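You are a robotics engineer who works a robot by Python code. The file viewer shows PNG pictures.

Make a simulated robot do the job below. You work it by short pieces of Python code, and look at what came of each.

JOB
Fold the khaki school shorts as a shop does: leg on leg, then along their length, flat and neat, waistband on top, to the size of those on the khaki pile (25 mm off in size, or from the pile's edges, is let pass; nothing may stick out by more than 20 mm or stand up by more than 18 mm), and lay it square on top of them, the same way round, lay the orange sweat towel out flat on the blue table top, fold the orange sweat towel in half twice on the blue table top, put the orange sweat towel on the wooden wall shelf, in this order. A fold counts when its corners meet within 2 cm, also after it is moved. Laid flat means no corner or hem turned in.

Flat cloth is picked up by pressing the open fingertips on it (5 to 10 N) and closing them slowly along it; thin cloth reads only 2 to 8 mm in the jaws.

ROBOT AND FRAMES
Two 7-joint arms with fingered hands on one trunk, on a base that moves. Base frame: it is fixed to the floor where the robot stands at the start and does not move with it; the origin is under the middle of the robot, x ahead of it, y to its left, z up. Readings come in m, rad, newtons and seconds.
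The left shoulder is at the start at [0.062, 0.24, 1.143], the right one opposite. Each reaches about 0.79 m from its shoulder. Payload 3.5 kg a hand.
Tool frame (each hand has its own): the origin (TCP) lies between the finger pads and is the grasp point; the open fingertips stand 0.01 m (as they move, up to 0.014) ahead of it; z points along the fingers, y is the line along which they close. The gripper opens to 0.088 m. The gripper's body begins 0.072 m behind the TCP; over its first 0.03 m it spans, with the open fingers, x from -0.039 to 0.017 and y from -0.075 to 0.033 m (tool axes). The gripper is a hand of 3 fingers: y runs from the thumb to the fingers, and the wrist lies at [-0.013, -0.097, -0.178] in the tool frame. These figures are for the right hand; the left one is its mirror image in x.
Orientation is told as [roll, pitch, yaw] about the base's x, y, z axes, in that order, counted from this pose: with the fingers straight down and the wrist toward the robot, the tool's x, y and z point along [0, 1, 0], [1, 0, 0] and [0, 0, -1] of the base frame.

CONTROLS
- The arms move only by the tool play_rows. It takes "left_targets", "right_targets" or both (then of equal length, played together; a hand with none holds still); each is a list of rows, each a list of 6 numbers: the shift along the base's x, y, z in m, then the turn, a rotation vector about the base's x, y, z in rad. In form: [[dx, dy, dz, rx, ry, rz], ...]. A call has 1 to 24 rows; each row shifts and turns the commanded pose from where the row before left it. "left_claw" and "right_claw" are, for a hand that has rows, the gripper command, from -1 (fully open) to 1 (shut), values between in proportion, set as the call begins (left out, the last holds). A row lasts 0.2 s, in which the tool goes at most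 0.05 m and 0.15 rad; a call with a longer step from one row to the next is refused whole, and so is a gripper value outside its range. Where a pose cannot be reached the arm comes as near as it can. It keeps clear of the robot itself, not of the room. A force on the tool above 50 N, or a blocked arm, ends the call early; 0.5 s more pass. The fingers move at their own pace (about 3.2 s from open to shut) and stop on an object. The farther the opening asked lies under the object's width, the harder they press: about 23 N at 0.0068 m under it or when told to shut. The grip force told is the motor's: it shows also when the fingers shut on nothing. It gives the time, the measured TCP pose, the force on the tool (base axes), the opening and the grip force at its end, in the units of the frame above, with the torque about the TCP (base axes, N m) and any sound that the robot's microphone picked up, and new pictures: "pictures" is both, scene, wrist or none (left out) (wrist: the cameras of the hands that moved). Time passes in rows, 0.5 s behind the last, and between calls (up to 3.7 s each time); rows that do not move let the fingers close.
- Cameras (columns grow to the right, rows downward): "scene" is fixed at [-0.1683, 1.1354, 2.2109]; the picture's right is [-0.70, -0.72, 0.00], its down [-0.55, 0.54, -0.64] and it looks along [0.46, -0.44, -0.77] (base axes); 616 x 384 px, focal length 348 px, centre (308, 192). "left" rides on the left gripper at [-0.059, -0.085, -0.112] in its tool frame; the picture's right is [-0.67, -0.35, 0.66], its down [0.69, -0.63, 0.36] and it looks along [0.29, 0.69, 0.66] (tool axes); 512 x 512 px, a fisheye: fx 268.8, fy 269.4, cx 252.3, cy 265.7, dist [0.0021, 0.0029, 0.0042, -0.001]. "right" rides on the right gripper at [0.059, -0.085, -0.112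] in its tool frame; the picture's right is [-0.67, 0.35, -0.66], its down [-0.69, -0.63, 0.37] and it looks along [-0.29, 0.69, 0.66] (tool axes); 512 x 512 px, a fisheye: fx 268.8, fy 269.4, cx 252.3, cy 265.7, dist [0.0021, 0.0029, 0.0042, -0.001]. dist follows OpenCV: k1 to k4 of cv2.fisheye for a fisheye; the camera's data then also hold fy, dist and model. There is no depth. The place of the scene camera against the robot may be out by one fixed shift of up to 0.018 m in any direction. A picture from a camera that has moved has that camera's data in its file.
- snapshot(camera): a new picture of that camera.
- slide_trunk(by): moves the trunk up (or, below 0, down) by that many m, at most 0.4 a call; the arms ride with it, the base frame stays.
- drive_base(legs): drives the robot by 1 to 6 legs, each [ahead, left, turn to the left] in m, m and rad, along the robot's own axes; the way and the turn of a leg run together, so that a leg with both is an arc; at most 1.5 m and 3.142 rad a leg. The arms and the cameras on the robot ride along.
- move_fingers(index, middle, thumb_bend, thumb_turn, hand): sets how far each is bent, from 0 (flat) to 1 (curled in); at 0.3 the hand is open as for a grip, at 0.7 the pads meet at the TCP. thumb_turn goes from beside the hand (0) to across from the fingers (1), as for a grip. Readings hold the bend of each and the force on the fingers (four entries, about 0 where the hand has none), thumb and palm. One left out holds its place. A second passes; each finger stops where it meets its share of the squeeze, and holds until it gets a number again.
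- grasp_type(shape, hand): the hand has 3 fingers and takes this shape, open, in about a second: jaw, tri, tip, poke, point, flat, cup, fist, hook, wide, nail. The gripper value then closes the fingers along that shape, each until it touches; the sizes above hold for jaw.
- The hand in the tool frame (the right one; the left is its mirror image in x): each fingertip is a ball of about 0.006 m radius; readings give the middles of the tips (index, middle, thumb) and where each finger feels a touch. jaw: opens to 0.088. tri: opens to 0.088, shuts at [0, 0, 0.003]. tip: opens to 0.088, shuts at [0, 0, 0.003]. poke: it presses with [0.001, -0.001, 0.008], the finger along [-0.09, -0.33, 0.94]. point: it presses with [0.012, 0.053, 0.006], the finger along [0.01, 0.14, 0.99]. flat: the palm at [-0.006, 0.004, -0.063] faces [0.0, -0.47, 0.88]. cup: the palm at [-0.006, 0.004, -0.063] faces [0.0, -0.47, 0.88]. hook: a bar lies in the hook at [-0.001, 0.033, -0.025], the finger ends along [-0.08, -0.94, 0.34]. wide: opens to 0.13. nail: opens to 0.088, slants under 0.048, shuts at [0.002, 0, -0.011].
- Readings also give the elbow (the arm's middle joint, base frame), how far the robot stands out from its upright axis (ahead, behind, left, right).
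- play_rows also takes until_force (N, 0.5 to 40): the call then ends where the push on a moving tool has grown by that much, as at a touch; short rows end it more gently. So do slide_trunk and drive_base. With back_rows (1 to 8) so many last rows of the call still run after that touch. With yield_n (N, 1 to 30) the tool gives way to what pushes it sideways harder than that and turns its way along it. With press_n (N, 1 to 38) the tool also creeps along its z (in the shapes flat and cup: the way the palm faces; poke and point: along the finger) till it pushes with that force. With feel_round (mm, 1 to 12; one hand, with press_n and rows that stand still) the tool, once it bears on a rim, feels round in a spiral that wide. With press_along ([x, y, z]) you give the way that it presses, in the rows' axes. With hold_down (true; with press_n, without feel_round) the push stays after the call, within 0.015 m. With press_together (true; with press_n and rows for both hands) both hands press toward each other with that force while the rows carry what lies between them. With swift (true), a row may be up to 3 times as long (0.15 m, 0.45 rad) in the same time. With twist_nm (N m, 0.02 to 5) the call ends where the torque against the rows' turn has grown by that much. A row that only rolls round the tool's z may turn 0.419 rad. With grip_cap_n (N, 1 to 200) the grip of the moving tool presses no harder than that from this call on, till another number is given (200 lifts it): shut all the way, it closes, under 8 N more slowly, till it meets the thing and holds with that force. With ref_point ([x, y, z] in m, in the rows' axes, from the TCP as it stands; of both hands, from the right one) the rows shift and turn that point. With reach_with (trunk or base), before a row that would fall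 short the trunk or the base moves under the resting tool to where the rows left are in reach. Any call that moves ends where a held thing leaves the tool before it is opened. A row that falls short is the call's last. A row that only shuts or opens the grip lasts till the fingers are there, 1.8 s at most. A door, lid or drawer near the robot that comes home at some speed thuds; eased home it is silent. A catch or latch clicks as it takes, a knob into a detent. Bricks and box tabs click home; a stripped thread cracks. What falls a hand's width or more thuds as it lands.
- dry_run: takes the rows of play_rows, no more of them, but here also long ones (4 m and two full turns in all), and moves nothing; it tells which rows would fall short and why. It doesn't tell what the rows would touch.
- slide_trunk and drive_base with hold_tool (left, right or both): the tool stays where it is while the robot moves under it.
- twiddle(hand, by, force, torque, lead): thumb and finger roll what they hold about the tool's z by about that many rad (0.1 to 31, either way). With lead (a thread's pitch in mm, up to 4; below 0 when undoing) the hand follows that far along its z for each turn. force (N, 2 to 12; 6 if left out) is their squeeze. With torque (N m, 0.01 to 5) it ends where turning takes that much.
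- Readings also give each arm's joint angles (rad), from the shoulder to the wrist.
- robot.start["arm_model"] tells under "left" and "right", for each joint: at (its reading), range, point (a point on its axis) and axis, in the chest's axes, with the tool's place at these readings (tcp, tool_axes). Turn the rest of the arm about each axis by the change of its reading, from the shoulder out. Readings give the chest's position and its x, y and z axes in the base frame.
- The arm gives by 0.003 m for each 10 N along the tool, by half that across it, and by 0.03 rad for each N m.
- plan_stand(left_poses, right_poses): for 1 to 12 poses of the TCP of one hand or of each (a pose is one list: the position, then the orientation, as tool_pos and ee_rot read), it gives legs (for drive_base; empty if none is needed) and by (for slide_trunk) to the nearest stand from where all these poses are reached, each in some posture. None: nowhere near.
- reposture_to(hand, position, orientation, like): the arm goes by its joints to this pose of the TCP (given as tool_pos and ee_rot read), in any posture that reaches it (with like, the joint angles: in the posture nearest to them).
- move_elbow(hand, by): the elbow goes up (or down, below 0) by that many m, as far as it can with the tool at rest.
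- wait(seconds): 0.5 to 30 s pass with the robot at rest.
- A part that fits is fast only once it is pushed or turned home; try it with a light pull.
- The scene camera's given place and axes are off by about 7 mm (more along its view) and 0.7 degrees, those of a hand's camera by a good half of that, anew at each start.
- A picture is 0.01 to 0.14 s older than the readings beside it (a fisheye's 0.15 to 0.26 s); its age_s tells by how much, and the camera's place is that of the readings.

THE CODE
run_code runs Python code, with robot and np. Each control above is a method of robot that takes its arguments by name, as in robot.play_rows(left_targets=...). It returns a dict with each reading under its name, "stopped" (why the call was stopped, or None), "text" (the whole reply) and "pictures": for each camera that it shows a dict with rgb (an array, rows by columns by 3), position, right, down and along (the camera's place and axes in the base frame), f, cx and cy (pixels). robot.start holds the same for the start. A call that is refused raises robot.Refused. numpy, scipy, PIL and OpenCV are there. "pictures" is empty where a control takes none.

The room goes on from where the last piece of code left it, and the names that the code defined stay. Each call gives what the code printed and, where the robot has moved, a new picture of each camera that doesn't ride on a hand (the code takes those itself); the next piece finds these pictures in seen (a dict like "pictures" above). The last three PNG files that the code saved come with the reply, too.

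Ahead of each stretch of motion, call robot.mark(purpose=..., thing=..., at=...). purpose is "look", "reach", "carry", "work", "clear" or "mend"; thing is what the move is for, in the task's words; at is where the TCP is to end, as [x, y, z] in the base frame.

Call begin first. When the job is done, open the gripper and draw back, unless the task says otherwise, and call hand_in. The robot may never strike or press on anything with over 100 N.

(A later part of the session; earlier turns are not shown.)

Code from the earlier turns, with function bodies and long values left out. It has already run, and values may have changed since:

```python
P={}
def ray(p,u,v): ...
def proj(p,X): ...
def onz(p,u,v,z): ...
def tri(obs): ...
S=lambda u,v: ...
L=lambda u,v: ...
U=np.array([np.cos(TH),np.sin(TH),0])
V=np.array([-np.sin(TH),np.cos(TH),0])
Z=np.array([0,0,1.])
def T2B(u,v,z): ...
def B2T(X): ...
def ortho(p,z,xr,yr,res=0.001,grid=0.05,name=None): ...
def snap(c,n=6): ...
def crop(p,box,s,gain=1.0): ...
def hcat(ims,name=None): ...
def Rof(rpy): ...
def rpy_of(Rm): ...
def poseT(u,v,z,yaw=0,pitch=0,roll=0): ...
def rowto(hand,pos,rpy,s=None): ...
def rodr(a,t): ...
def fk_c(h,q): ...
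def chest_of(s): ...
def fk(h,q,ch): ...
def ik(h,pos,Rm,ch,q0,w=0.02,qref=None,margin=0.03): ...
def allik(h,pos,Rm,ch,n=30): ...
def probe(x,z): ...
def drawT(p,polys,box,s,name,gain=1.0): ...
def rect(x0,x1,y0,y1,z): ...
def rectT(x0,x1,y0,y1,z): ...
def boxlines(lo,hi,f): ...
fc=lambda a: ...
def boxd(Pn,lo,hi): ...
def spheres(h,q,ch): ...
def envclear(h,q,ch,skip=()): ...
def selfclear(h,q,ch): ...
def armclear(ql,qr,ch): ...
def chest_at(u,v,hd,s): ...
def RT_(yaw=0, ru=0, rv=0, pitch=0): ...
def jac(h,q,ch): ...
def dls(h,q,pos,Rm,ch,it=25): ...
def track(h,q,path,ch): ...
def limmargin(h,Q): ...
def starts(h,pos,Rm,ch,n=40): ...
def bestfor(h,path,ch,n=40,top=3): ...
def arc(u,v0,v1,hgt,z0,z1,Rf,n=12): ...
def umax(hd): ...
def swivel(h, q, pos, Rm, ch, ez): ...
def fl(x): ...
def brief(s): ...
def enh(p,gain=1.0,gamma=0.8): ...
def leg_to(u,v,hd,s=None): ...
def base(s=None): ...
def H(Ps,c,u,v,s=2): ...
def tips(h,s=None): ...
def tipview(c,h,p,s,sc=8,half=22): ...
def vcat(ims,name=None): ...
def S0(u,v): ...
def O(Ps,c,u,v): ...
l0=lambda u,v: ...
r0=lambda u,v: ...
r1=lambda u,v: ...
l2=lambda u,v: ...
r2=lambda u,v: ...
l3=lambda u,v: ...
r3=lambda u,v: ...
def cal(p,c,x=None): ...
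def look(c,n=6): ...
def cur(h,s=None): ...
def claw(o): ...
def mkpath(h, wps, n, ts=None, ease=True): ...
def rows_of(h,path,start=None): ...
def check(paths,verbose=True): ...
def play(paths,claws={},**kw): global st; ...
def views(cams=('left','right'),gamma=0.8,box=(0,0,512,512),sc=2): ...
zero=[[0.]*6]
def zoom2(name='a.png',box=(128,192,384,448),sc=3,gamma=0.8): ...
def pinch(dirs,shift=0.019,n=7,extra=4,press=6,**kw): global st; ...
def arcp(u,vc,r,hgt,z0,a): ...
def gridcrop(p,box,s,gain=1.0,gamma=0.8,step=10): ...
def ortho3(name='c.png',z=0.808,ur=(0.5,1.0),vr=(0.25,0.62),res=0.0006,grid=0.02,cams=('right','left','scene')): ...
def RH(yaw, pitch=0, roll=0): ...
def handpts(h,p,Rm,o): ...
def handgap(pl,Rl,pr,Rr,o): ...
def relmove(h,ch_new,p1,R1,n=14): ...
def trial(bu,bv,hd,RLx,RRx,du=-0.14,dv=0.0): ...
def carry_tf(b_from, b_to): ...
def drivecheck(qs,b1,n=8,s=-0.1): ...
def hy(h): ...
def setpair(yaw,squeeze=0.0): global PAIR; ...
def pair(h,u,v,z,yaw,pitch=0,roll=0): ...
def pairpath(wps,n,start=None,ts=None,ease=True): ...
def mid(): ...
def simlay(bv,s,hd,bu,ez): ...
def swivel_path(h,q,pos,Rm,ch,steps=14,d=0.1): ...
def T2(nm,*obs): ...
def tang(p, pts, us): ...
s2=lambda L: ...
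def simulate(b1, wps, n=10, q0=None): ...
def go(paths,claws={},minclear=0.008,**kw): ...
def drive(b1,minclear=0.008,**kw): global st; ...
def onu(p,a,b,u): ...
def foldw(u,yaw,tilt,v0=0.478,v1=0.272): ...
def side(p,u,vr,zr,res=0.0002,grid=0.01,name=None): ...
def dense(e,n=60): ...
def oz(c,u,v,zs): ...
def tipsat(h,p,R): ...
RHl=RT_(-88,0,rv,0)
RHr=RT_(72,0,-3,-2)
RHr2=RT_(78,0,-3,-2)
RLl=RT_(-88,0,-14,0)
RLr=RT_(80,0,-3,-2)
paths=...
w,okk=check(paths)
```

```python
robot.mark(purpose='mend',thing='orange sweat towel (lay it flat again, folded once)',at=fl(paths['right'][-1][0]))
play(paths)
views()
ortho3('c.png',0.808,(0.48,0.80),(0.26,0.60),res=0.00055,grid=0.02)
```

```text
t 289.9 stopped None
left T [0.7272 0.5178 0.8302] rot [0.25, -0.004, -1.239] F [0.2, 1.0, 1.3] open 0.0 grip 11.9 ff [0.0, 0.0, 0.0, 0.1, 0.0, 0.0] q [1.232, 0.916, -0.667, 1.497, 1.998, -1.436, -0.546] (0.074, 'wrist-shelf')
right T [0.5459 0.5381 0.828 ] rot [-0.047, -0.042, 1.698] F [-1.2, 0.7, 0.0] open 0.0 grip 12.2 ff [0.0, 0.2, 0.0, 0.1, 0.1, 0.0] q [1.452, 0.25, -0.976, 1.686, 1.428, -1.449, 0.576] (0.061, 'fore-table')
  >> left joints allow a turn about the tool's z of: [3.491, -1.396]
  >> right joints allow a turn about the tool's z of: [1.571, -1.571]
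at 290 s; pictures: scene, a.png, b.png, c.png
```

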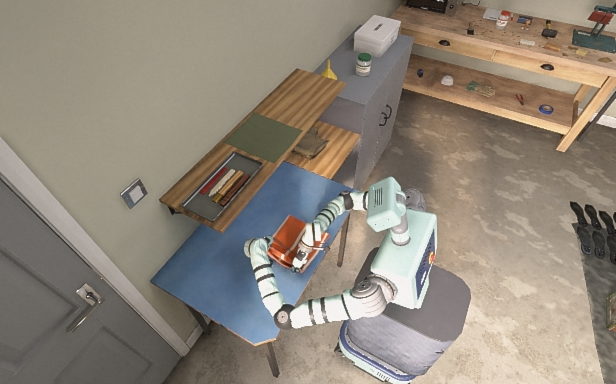

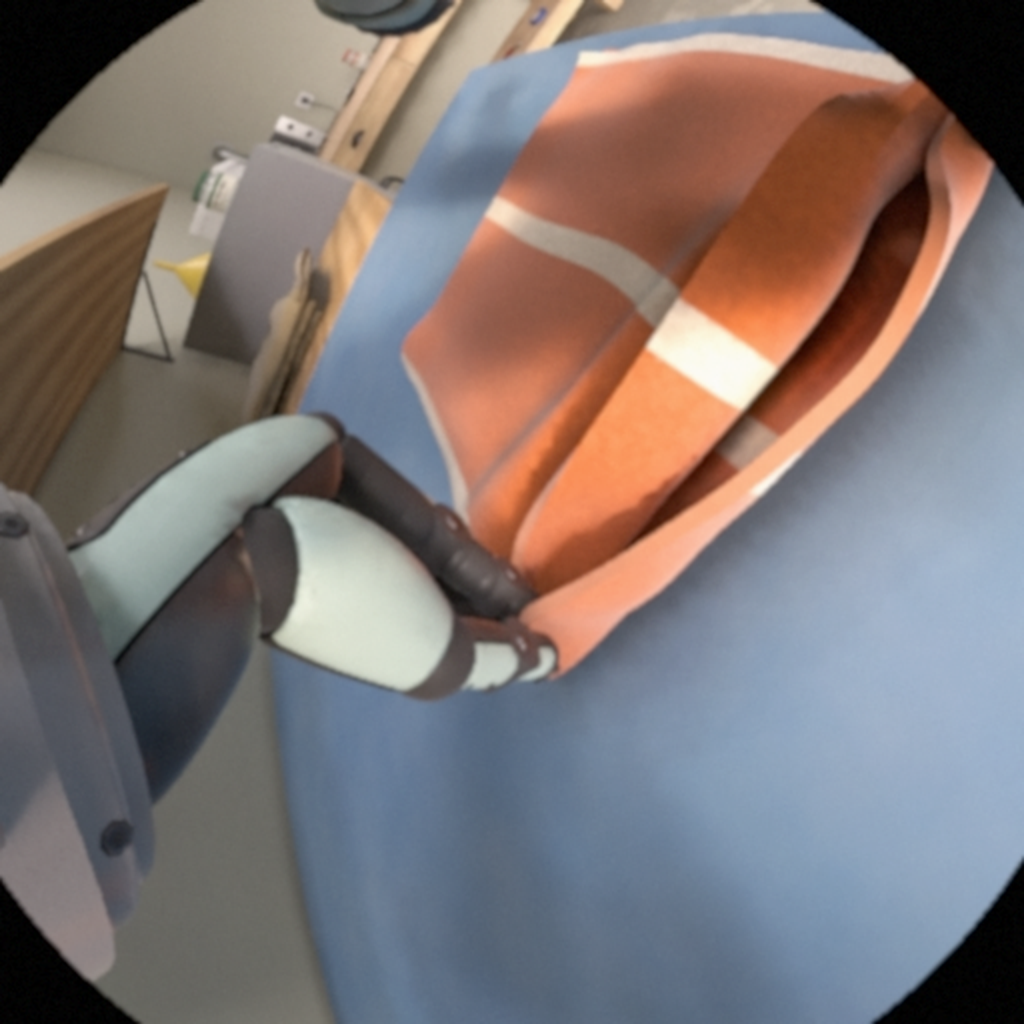

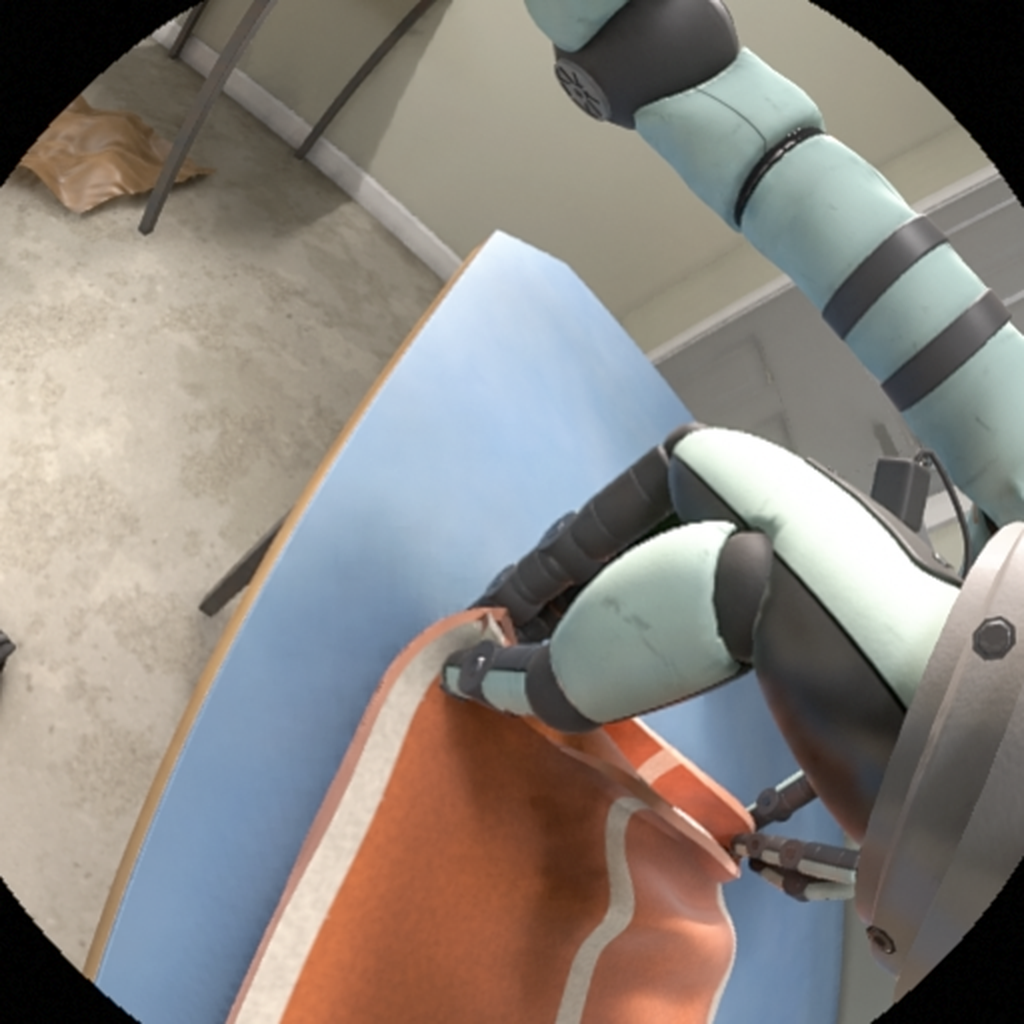

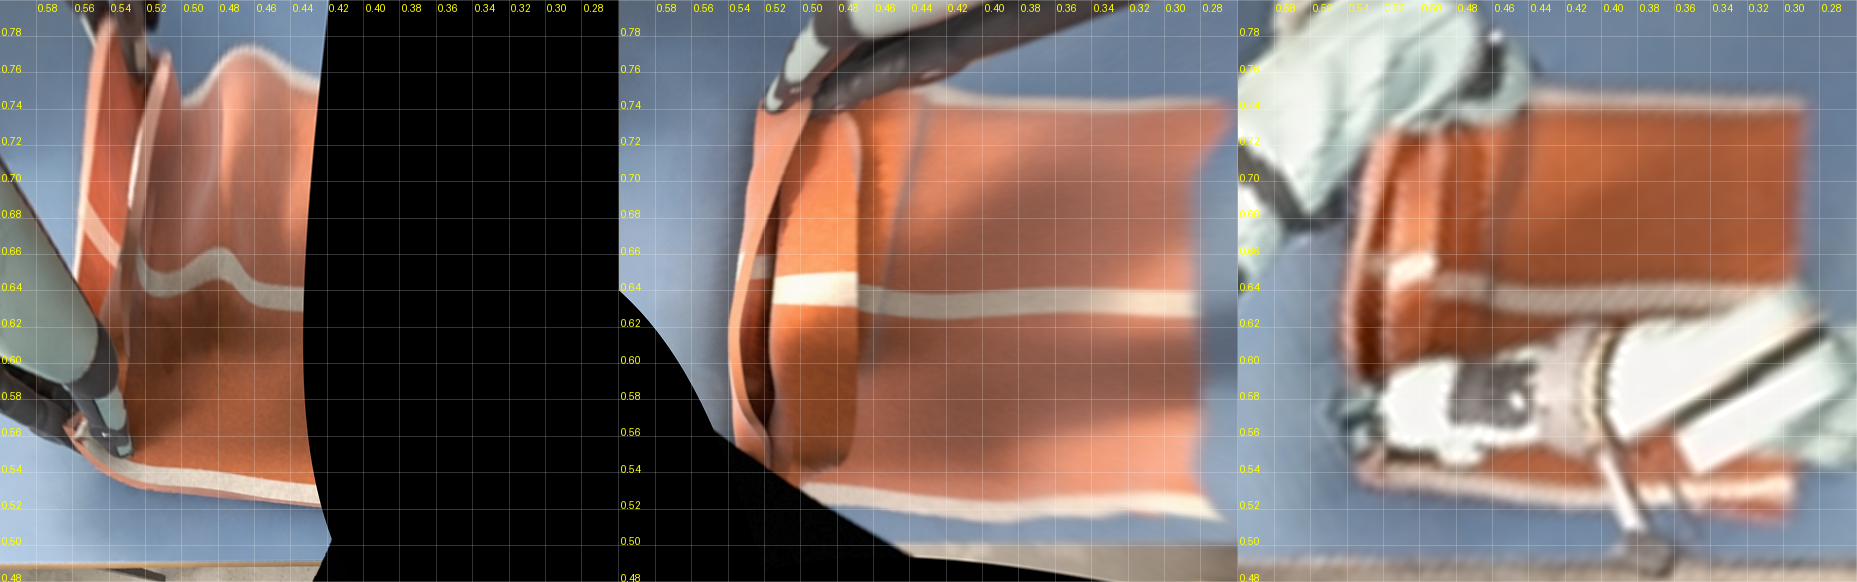

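```python
paths={'left':mkpath('left',[(T2B(0.729,0.553,0.820),RLl)],5),
       'right':mkpath('right',[(T2B(0.5465,0.556,0.819),RLr)],5)}
ok=go(paths)
views()
ortho3('c.png',0.808,(0.48,0.80),(0.28,0.62),res=0.00055,grid=0.02)
```

```text
left ikerr 0.0002 (0.067, 'hand-table') (0.205, 'upper-trunk') lim 0.81 maxstep 0.010 0.002 qend [ 1.18  0.96 -0.63  1.46  2.05 -1.45 -0.65] elbow [0.445 0.784 0.946]
right ikerr 0.0001 (0.056, 'fore-table') (0.128, 'upper-trunk') lim 0.59 maxstep 0.005 0.002 qend [ 1.45  0.19 -0.99  1.6   1.39 -1.41  0.54] elbow [0.498 0.176 0.92 ]
arms (0.062, 'Lcam-Rfing')
dry: ['every row is in reach']
t 291.3 stopped None
left T [0.7287 0.5528 0.8199] rot [0.241, -0.011, -1.23] F [0.6, -0.1, 2.6] open 0.0 grip 12.6 ff [0.0, 0.0, 0.0, 0.0, 0.0, 0.0] q [1.178, 0.96, -0.628, 1.464, 2.049, -1.447, -0.632] (0.069, 'hand-table')
right T [0.5463 0.5552 0.8195] rot [-0.054, -0.044, 1.707] F [0.9, -0.9, 2.5] open 0.0 grip 12.0 ff [0.1, 0.1, 0.0, 0.0, 0.0, 0.0] q [1.456, 0.197, -0.99, 1.62, 1.393, -1.417, 0.541] (0.058, 'fore-table')
  >> left joints allow a turn about the tool's z of: [3.491, -1.571]
  >> right joints allow a turn about the tool's z of: [1.571, -1.396]
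at 292 s; pictures: scene, a.png, b.png, c.png
```

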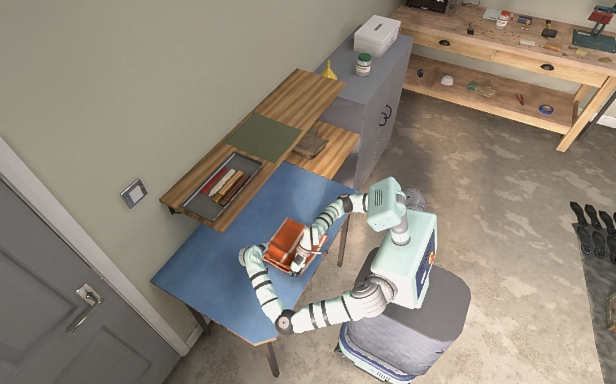

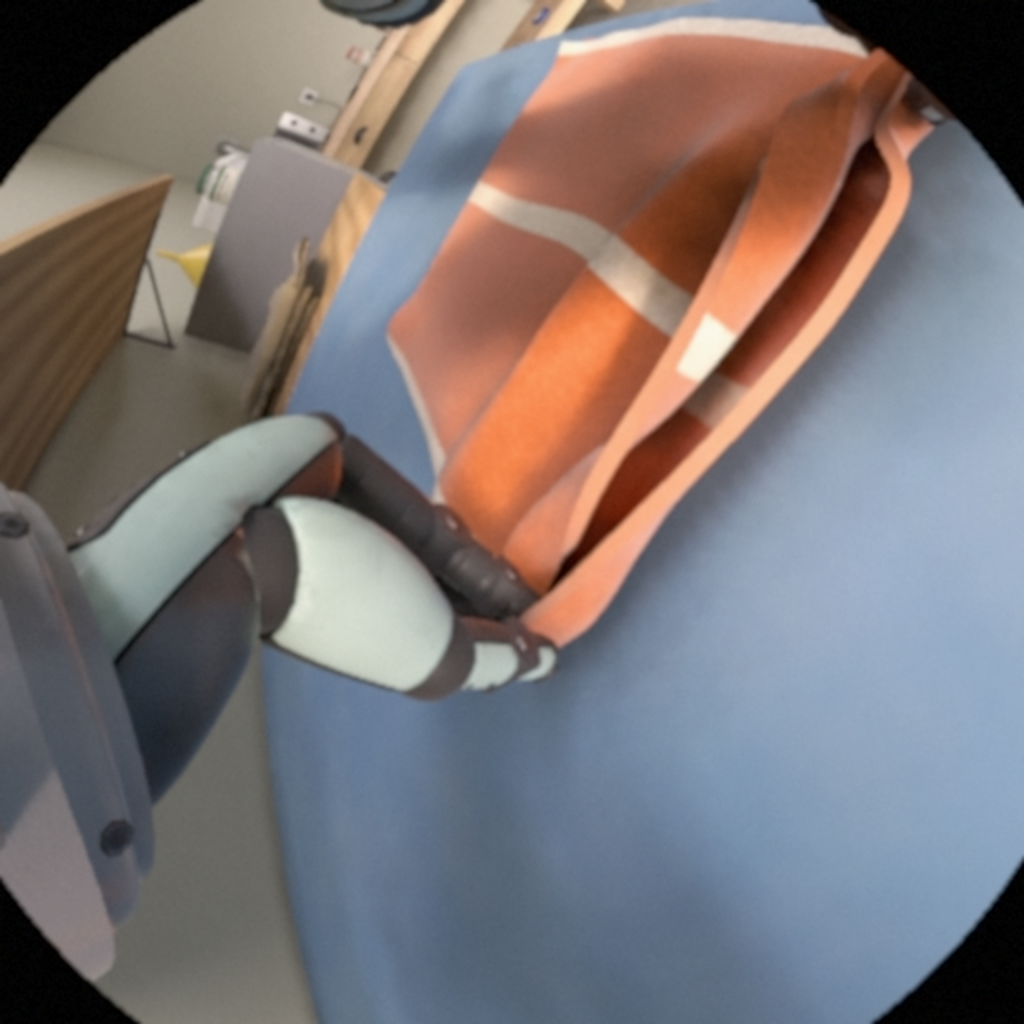

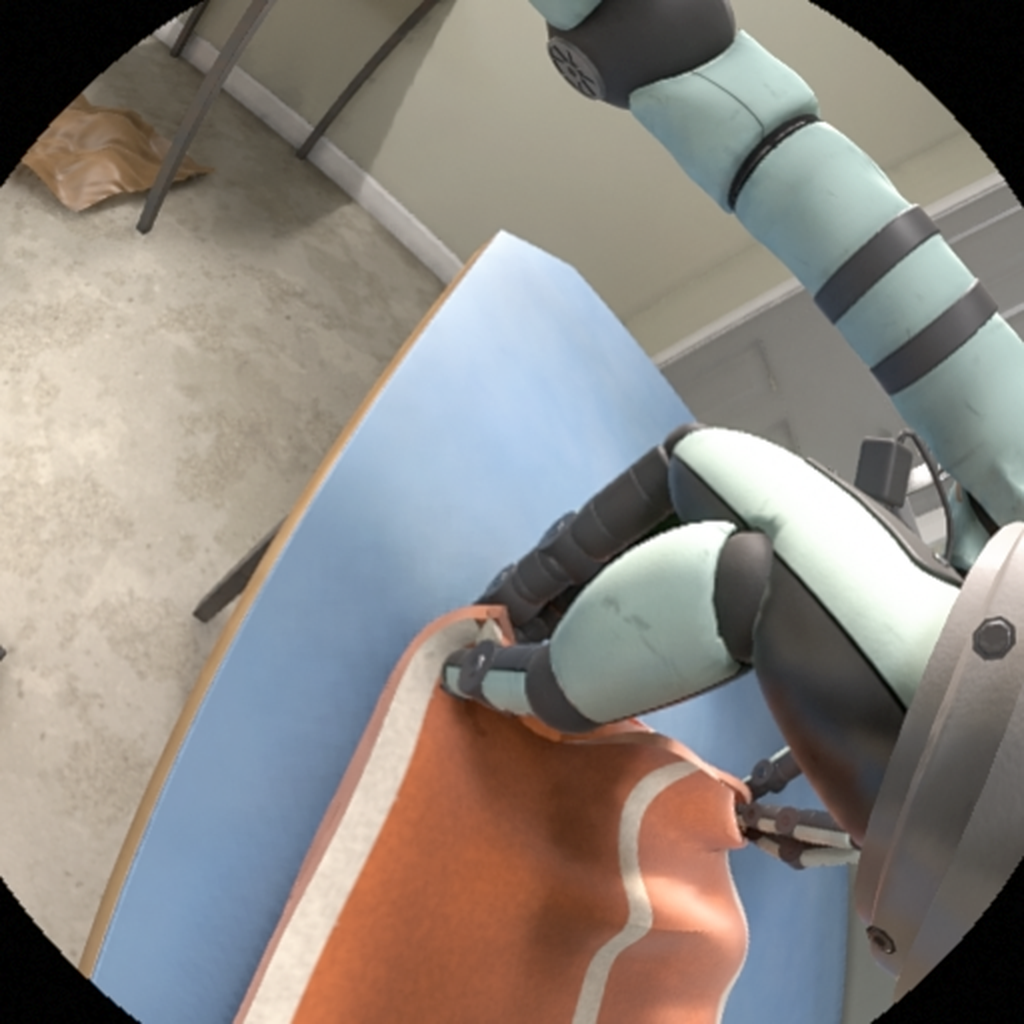

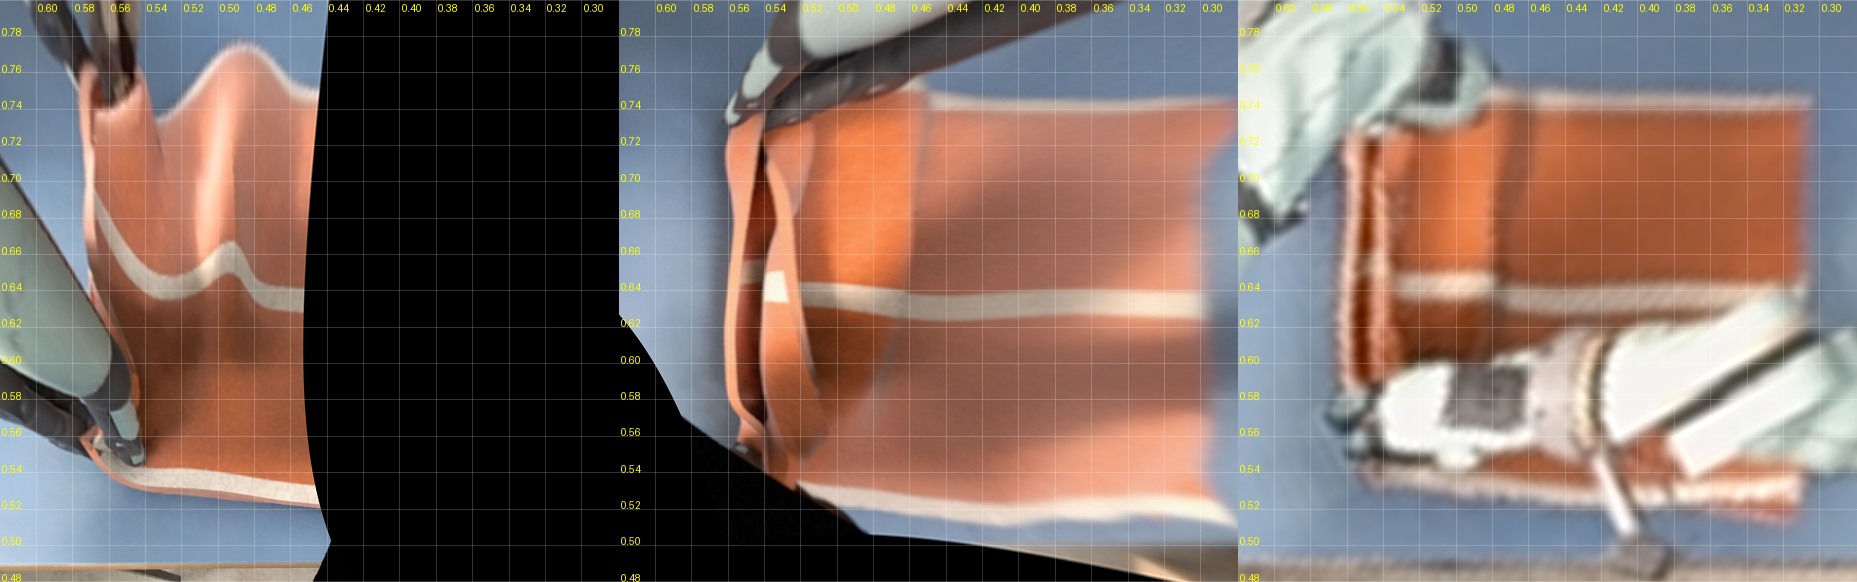

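```python
rows=zero*2+[fl(V*0.0048)+[0,0,0]]*8+[fl(V*0.005+Z*0.002)+[0,0,0],fl(V*0.003+Z*0.008)+[0,0,0],fl(Z*0.012)+[0,0,0]]
cum=np.cumsum(np.array(rows)[:,:3],axis=0)
pl={h:[(cur(h)[0]+d,cur(h)[1]) for d in cum] for h in ('left','right')}
w,okk=check(pl)
robot.mark(purpose='clear',thing='orange sweat towel',at=fl(pl['right'][-1][0]))
if okk and w>0.008:
    st=robot.play_rows(left_targets=rows,right_targets=rows,left_claw=claw(0.043),right_claw=claw(0.043)); brief(st)
    views()
    ortho3('c.png',0.808,(0.48,0.80),(0.28,0.62),res=0.00055,grid=0.02)
```

```text
left ikerr 0.0002 (0.067, 'hand-table') (0.209, 'upper-trunk') lim 0.69 maxstep 0.012 0.000 qend [ 1.17  1.04 -0.58  1.42  2.17 -1.52 -0.7 ] elbow [0.434 0.803 0.961]
right ikerr 0.0003 (0.057, 'fore-table') (0.112, 'upper-trunk') lim 0.46 maxstep 0.012 0.000 qend [ 1.56  0.06 -0.97  1.43  1.41 -1.41  0.52] elbow [0.495 0.222 0.943]
arms (0.069, 'Lcam-Rfing')
dry: ['every row is in reach']
t 296.0 stopped None
left T [0.7293 0.5989 0.8411] rot [0.241, -0.009, -1.23] F [-1.4, 1.0, 0.5] open 0.0435 grip 0.1 ff [0.0, 0.0, 0.0, 0.1, 0.1, 0.0] q [1.171, 1.044, -0.581, 1.429, 2.164, -1.524, -0.688] (0.067, 'wrist-shelf')
right T [0.5464 0.6019 0.8406] rot [-0.054, -0.045, 1.707] F [-0.4, 0.8, -1.1] open 0.0435 grip 0.1 ff [0.0, 0.0, 0.1, 0.0, 0.0, 0.1] q [1.56, 0.068, -0.974, 1.445, 1.405, -1.407, 0.531] (0.081, 'fore-table')
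  >> left joints allow a turn about the tool's z of: [3.491, -1.571]
  >> right joints allow a turn about the tool's z of: [1.222, -0.873]
at 296 s; pictures: scene, a.png, b.png, c.png
```

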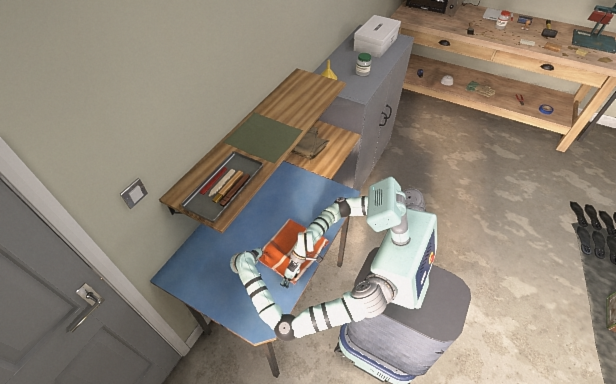

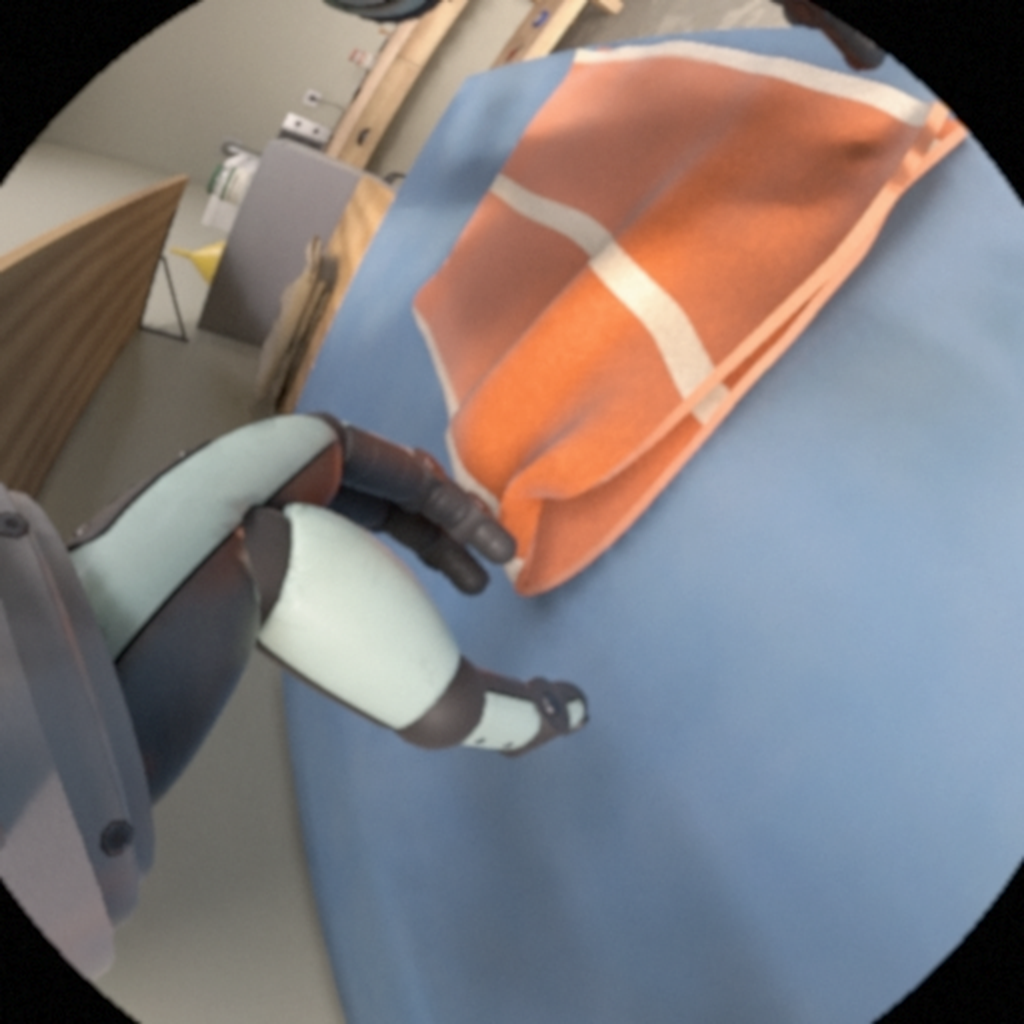

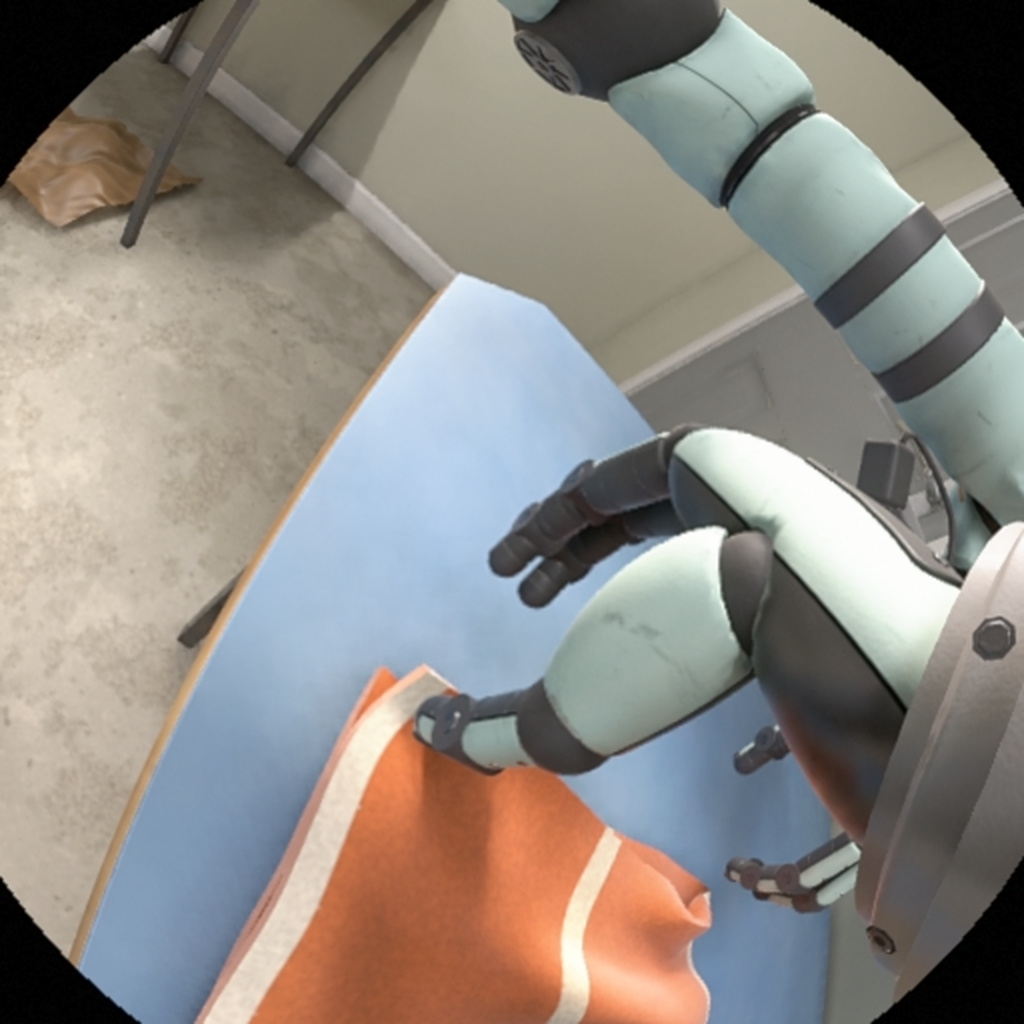

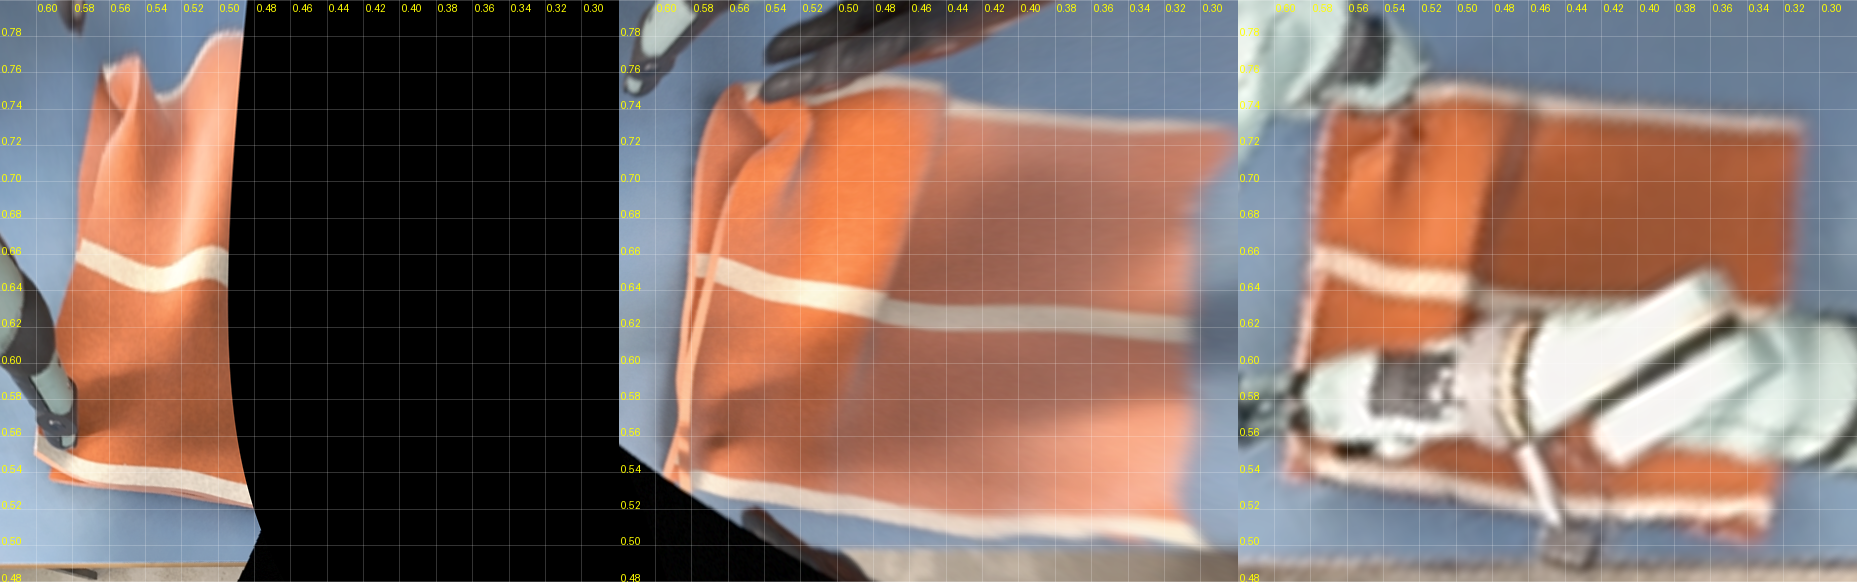

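```python
gridcrop(P['left'],(190,130,380,320),6).save('a.png')
gridcrop(P['right'],(260,380,390,512),7).save('b.png')
hcat([gridcrop(P['right'],(160,310,260,410),8),gridcrop(P['left'],(410,20,500,120),8)],'c.png')
X=T2('corner a',H(P,'left',530,595),H(P,'right',708,890))
X=T2('corner crumple',H(P,'left',505,490),H(P,'right',708,925))
X=T2('mid stripe edge top',H(P,'left',682,400),H(P,'right',622,838))
X=T2('near top corner',H(P,'left',940,104),H(P,'right',425,665))
```

```text
corner a [0.748 0.564 0.812] [0.0023 0.0023]
corner crumple [0.721 0.542 0.829] [0.0001 0.0001]
mid stripe edge top [0.658 0.573 0.816] [0.0007 0.0007]
near top corner [0.543 0.594 0.822] [0.0003 0.0003]
at 296 s; pictures: a.png, b.png, c.png
```

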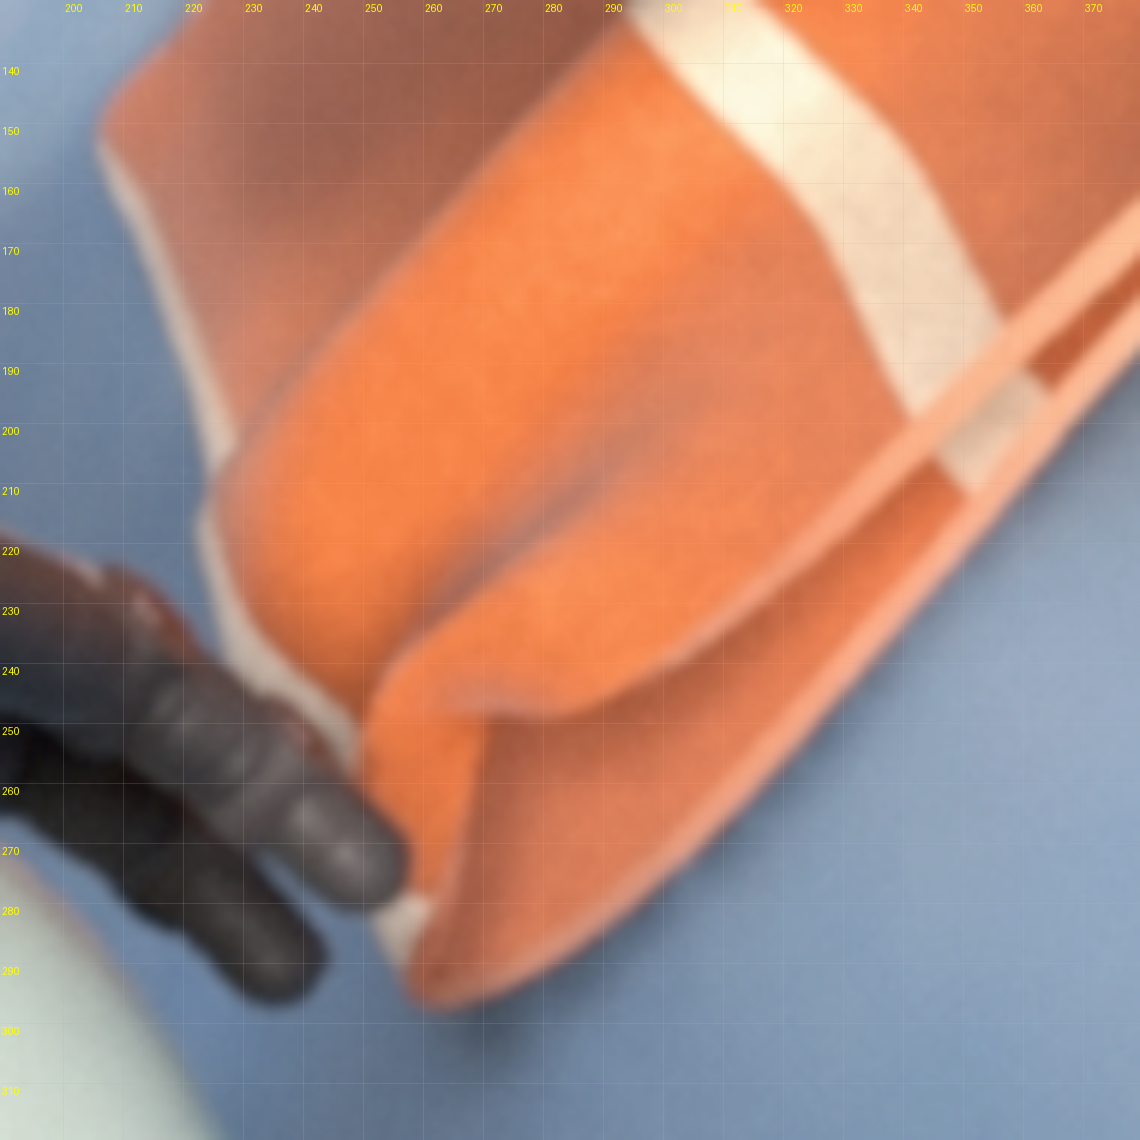

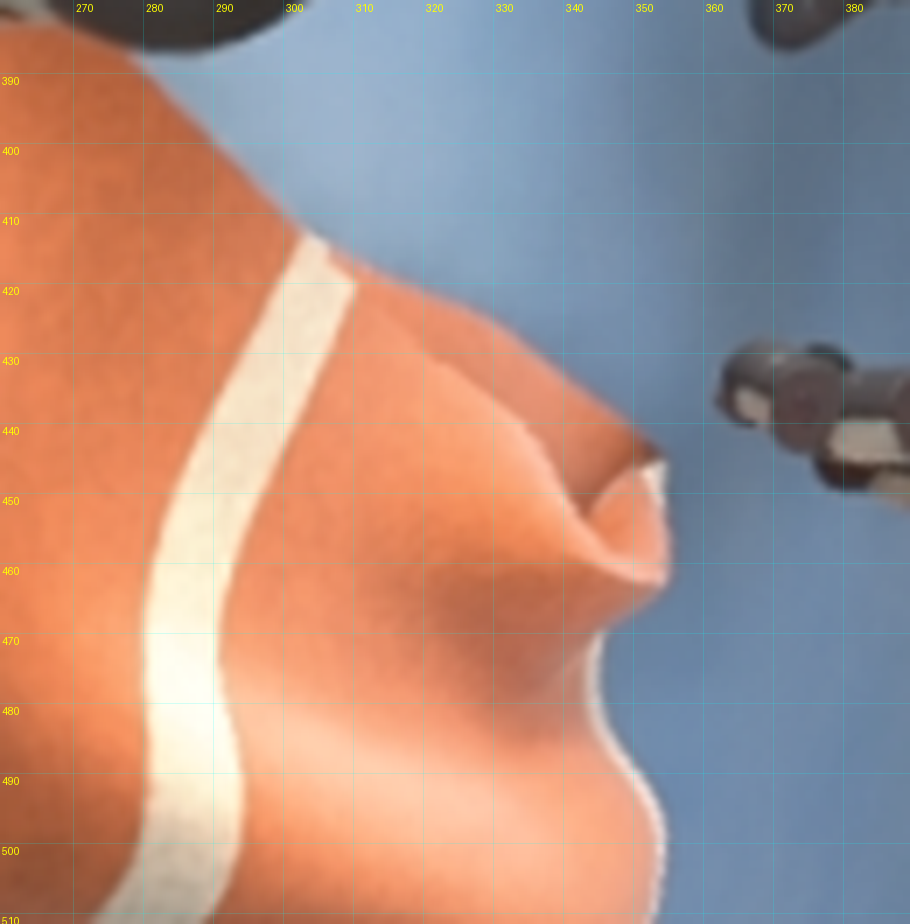

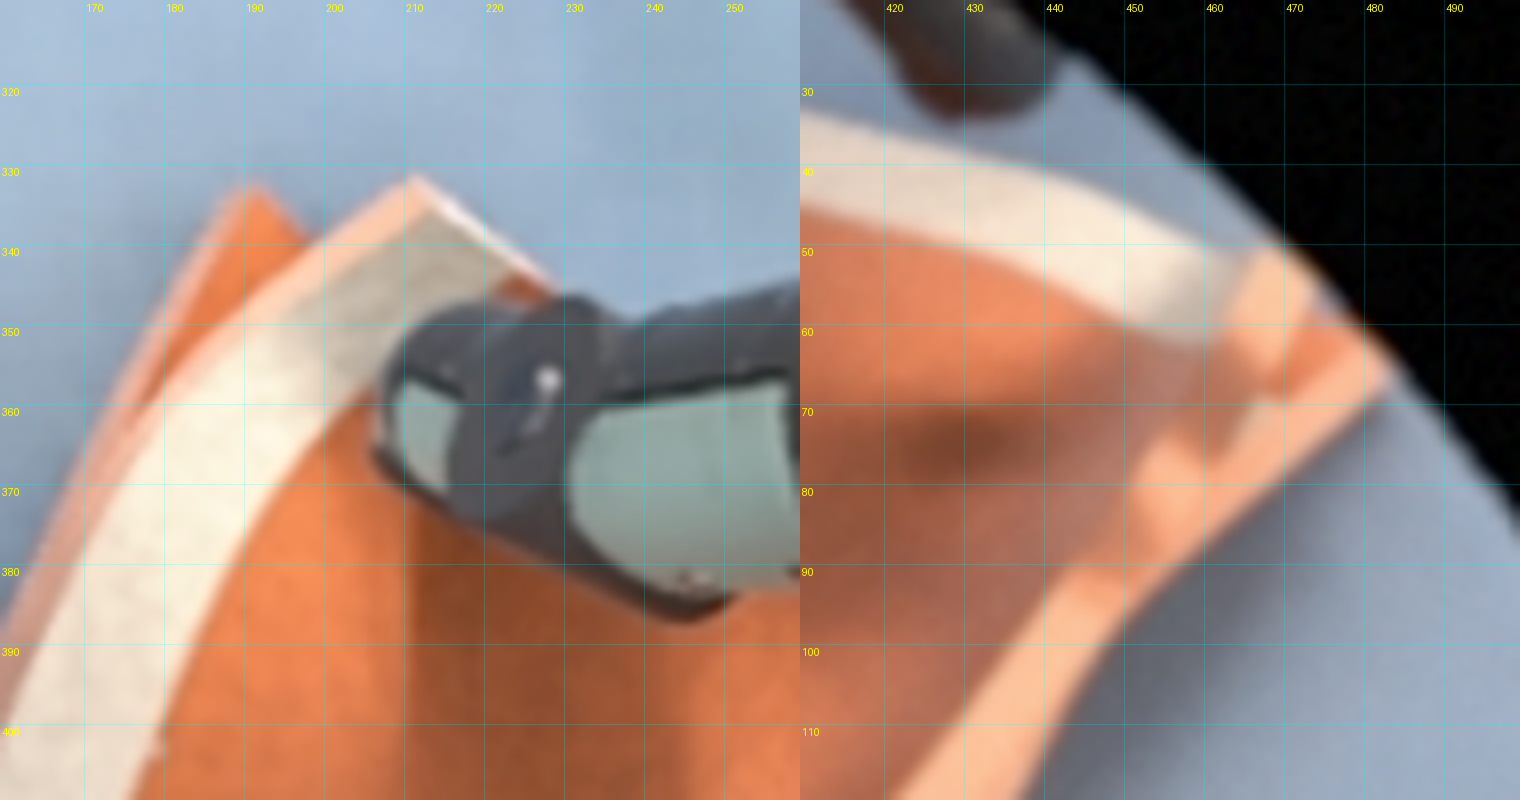

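```python
pr_,Rr_=cur('right'); pl_,Rl_=cur('left')
RSl=RT_(-92,0,-9,0)
tr=pr_+V*0.011+U*0.002; tr[2]=0.8140
paths={'left':mkpath('left',[(T2B(0.728,0.55,0.855),Rl_),(T2B(0.722,0.470,0.848),RSl),(T2B(0.721,0.462,0.8165),RSl)],12),
       'right':mkpath('right',[(pr_+V*0.004,Rr_),(pr_+V*0.008-Z*0.012,Rr_),(tr,Rr_)],12)}
robot.mark(purpose='mend',thing='orange sweat towel (smooth its left edge)',at=fl(paths['left'][-1][0]))
ok=go(paths,claws={'left':0.012})
for h in ('left','right'): print(np.round([B2T(t) for t in tips(h)],4))
views()
```

```text
left ikerr 0.0004 (0.048, 'wrist-shelf') (0.19, 'upper-trunk') lim 0.71 maxstep 0.019 0.022 qend [ 1.32  0.78 -0.75  1.39  2.03 -1.49 -0.51] elbow [0.482 0.729 0.947]
right ikerr 0.0001 (0.063, 'hand-table') (0.108, 'upper-trunk') lim 0.42 maxstep 0.004 0.000 qend [ 1.53  0.02 -1.    1.36  1.35 -1.34  0.46] elbow [0.488 0.231 0.931]
arms (0.025, 'Lfore-Rhand')
dry: ['every row is in reach']
t 299.1 stopped None
left T [0.7211 0.462  0.8177] rot [0.155, -0.002, -1.3] F [0.5, 0.6, 2.6] open 0.0099 grip 0.0 ff [0.0, 0.0, 0.0, 0.0, 0.1, 0.1] q [1.316, 0.778, -0.742, 1.391, 2.032, -1.492, -0.503] (0.069, 'hand-table')
right T [0.5481 0.613  0.8158] rot [-0.054, -0.044, 1.707] F [0.5, -1.1, 3.6] open 0.0441 grip 0.1 ff [0.0, 0.0, 0.0, 0.0, 0.0, 0.1] q [1.532, 0.023, -1.0, 1.368, 1.354, -1.347, 0.476] (0.067, 'hand-table')
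  >> left joints allow a turn about the tool's z of: [0.873, -0.873]
  >> right joints allow a turn about the tool's z of: [1.047, -0.698]
[[0.7163 0.4515 0.8124]
 [0.73   0.4503 0.8157]
 [0.7216 0.4733 0.8147]]
[[0.5481 0.6417 0.8136]
 [0.5619 0.6378 0.8141]
 [0.5435 0.5843 0.8106]]
at 299 s; pictures: scene, a.png, b.png
```

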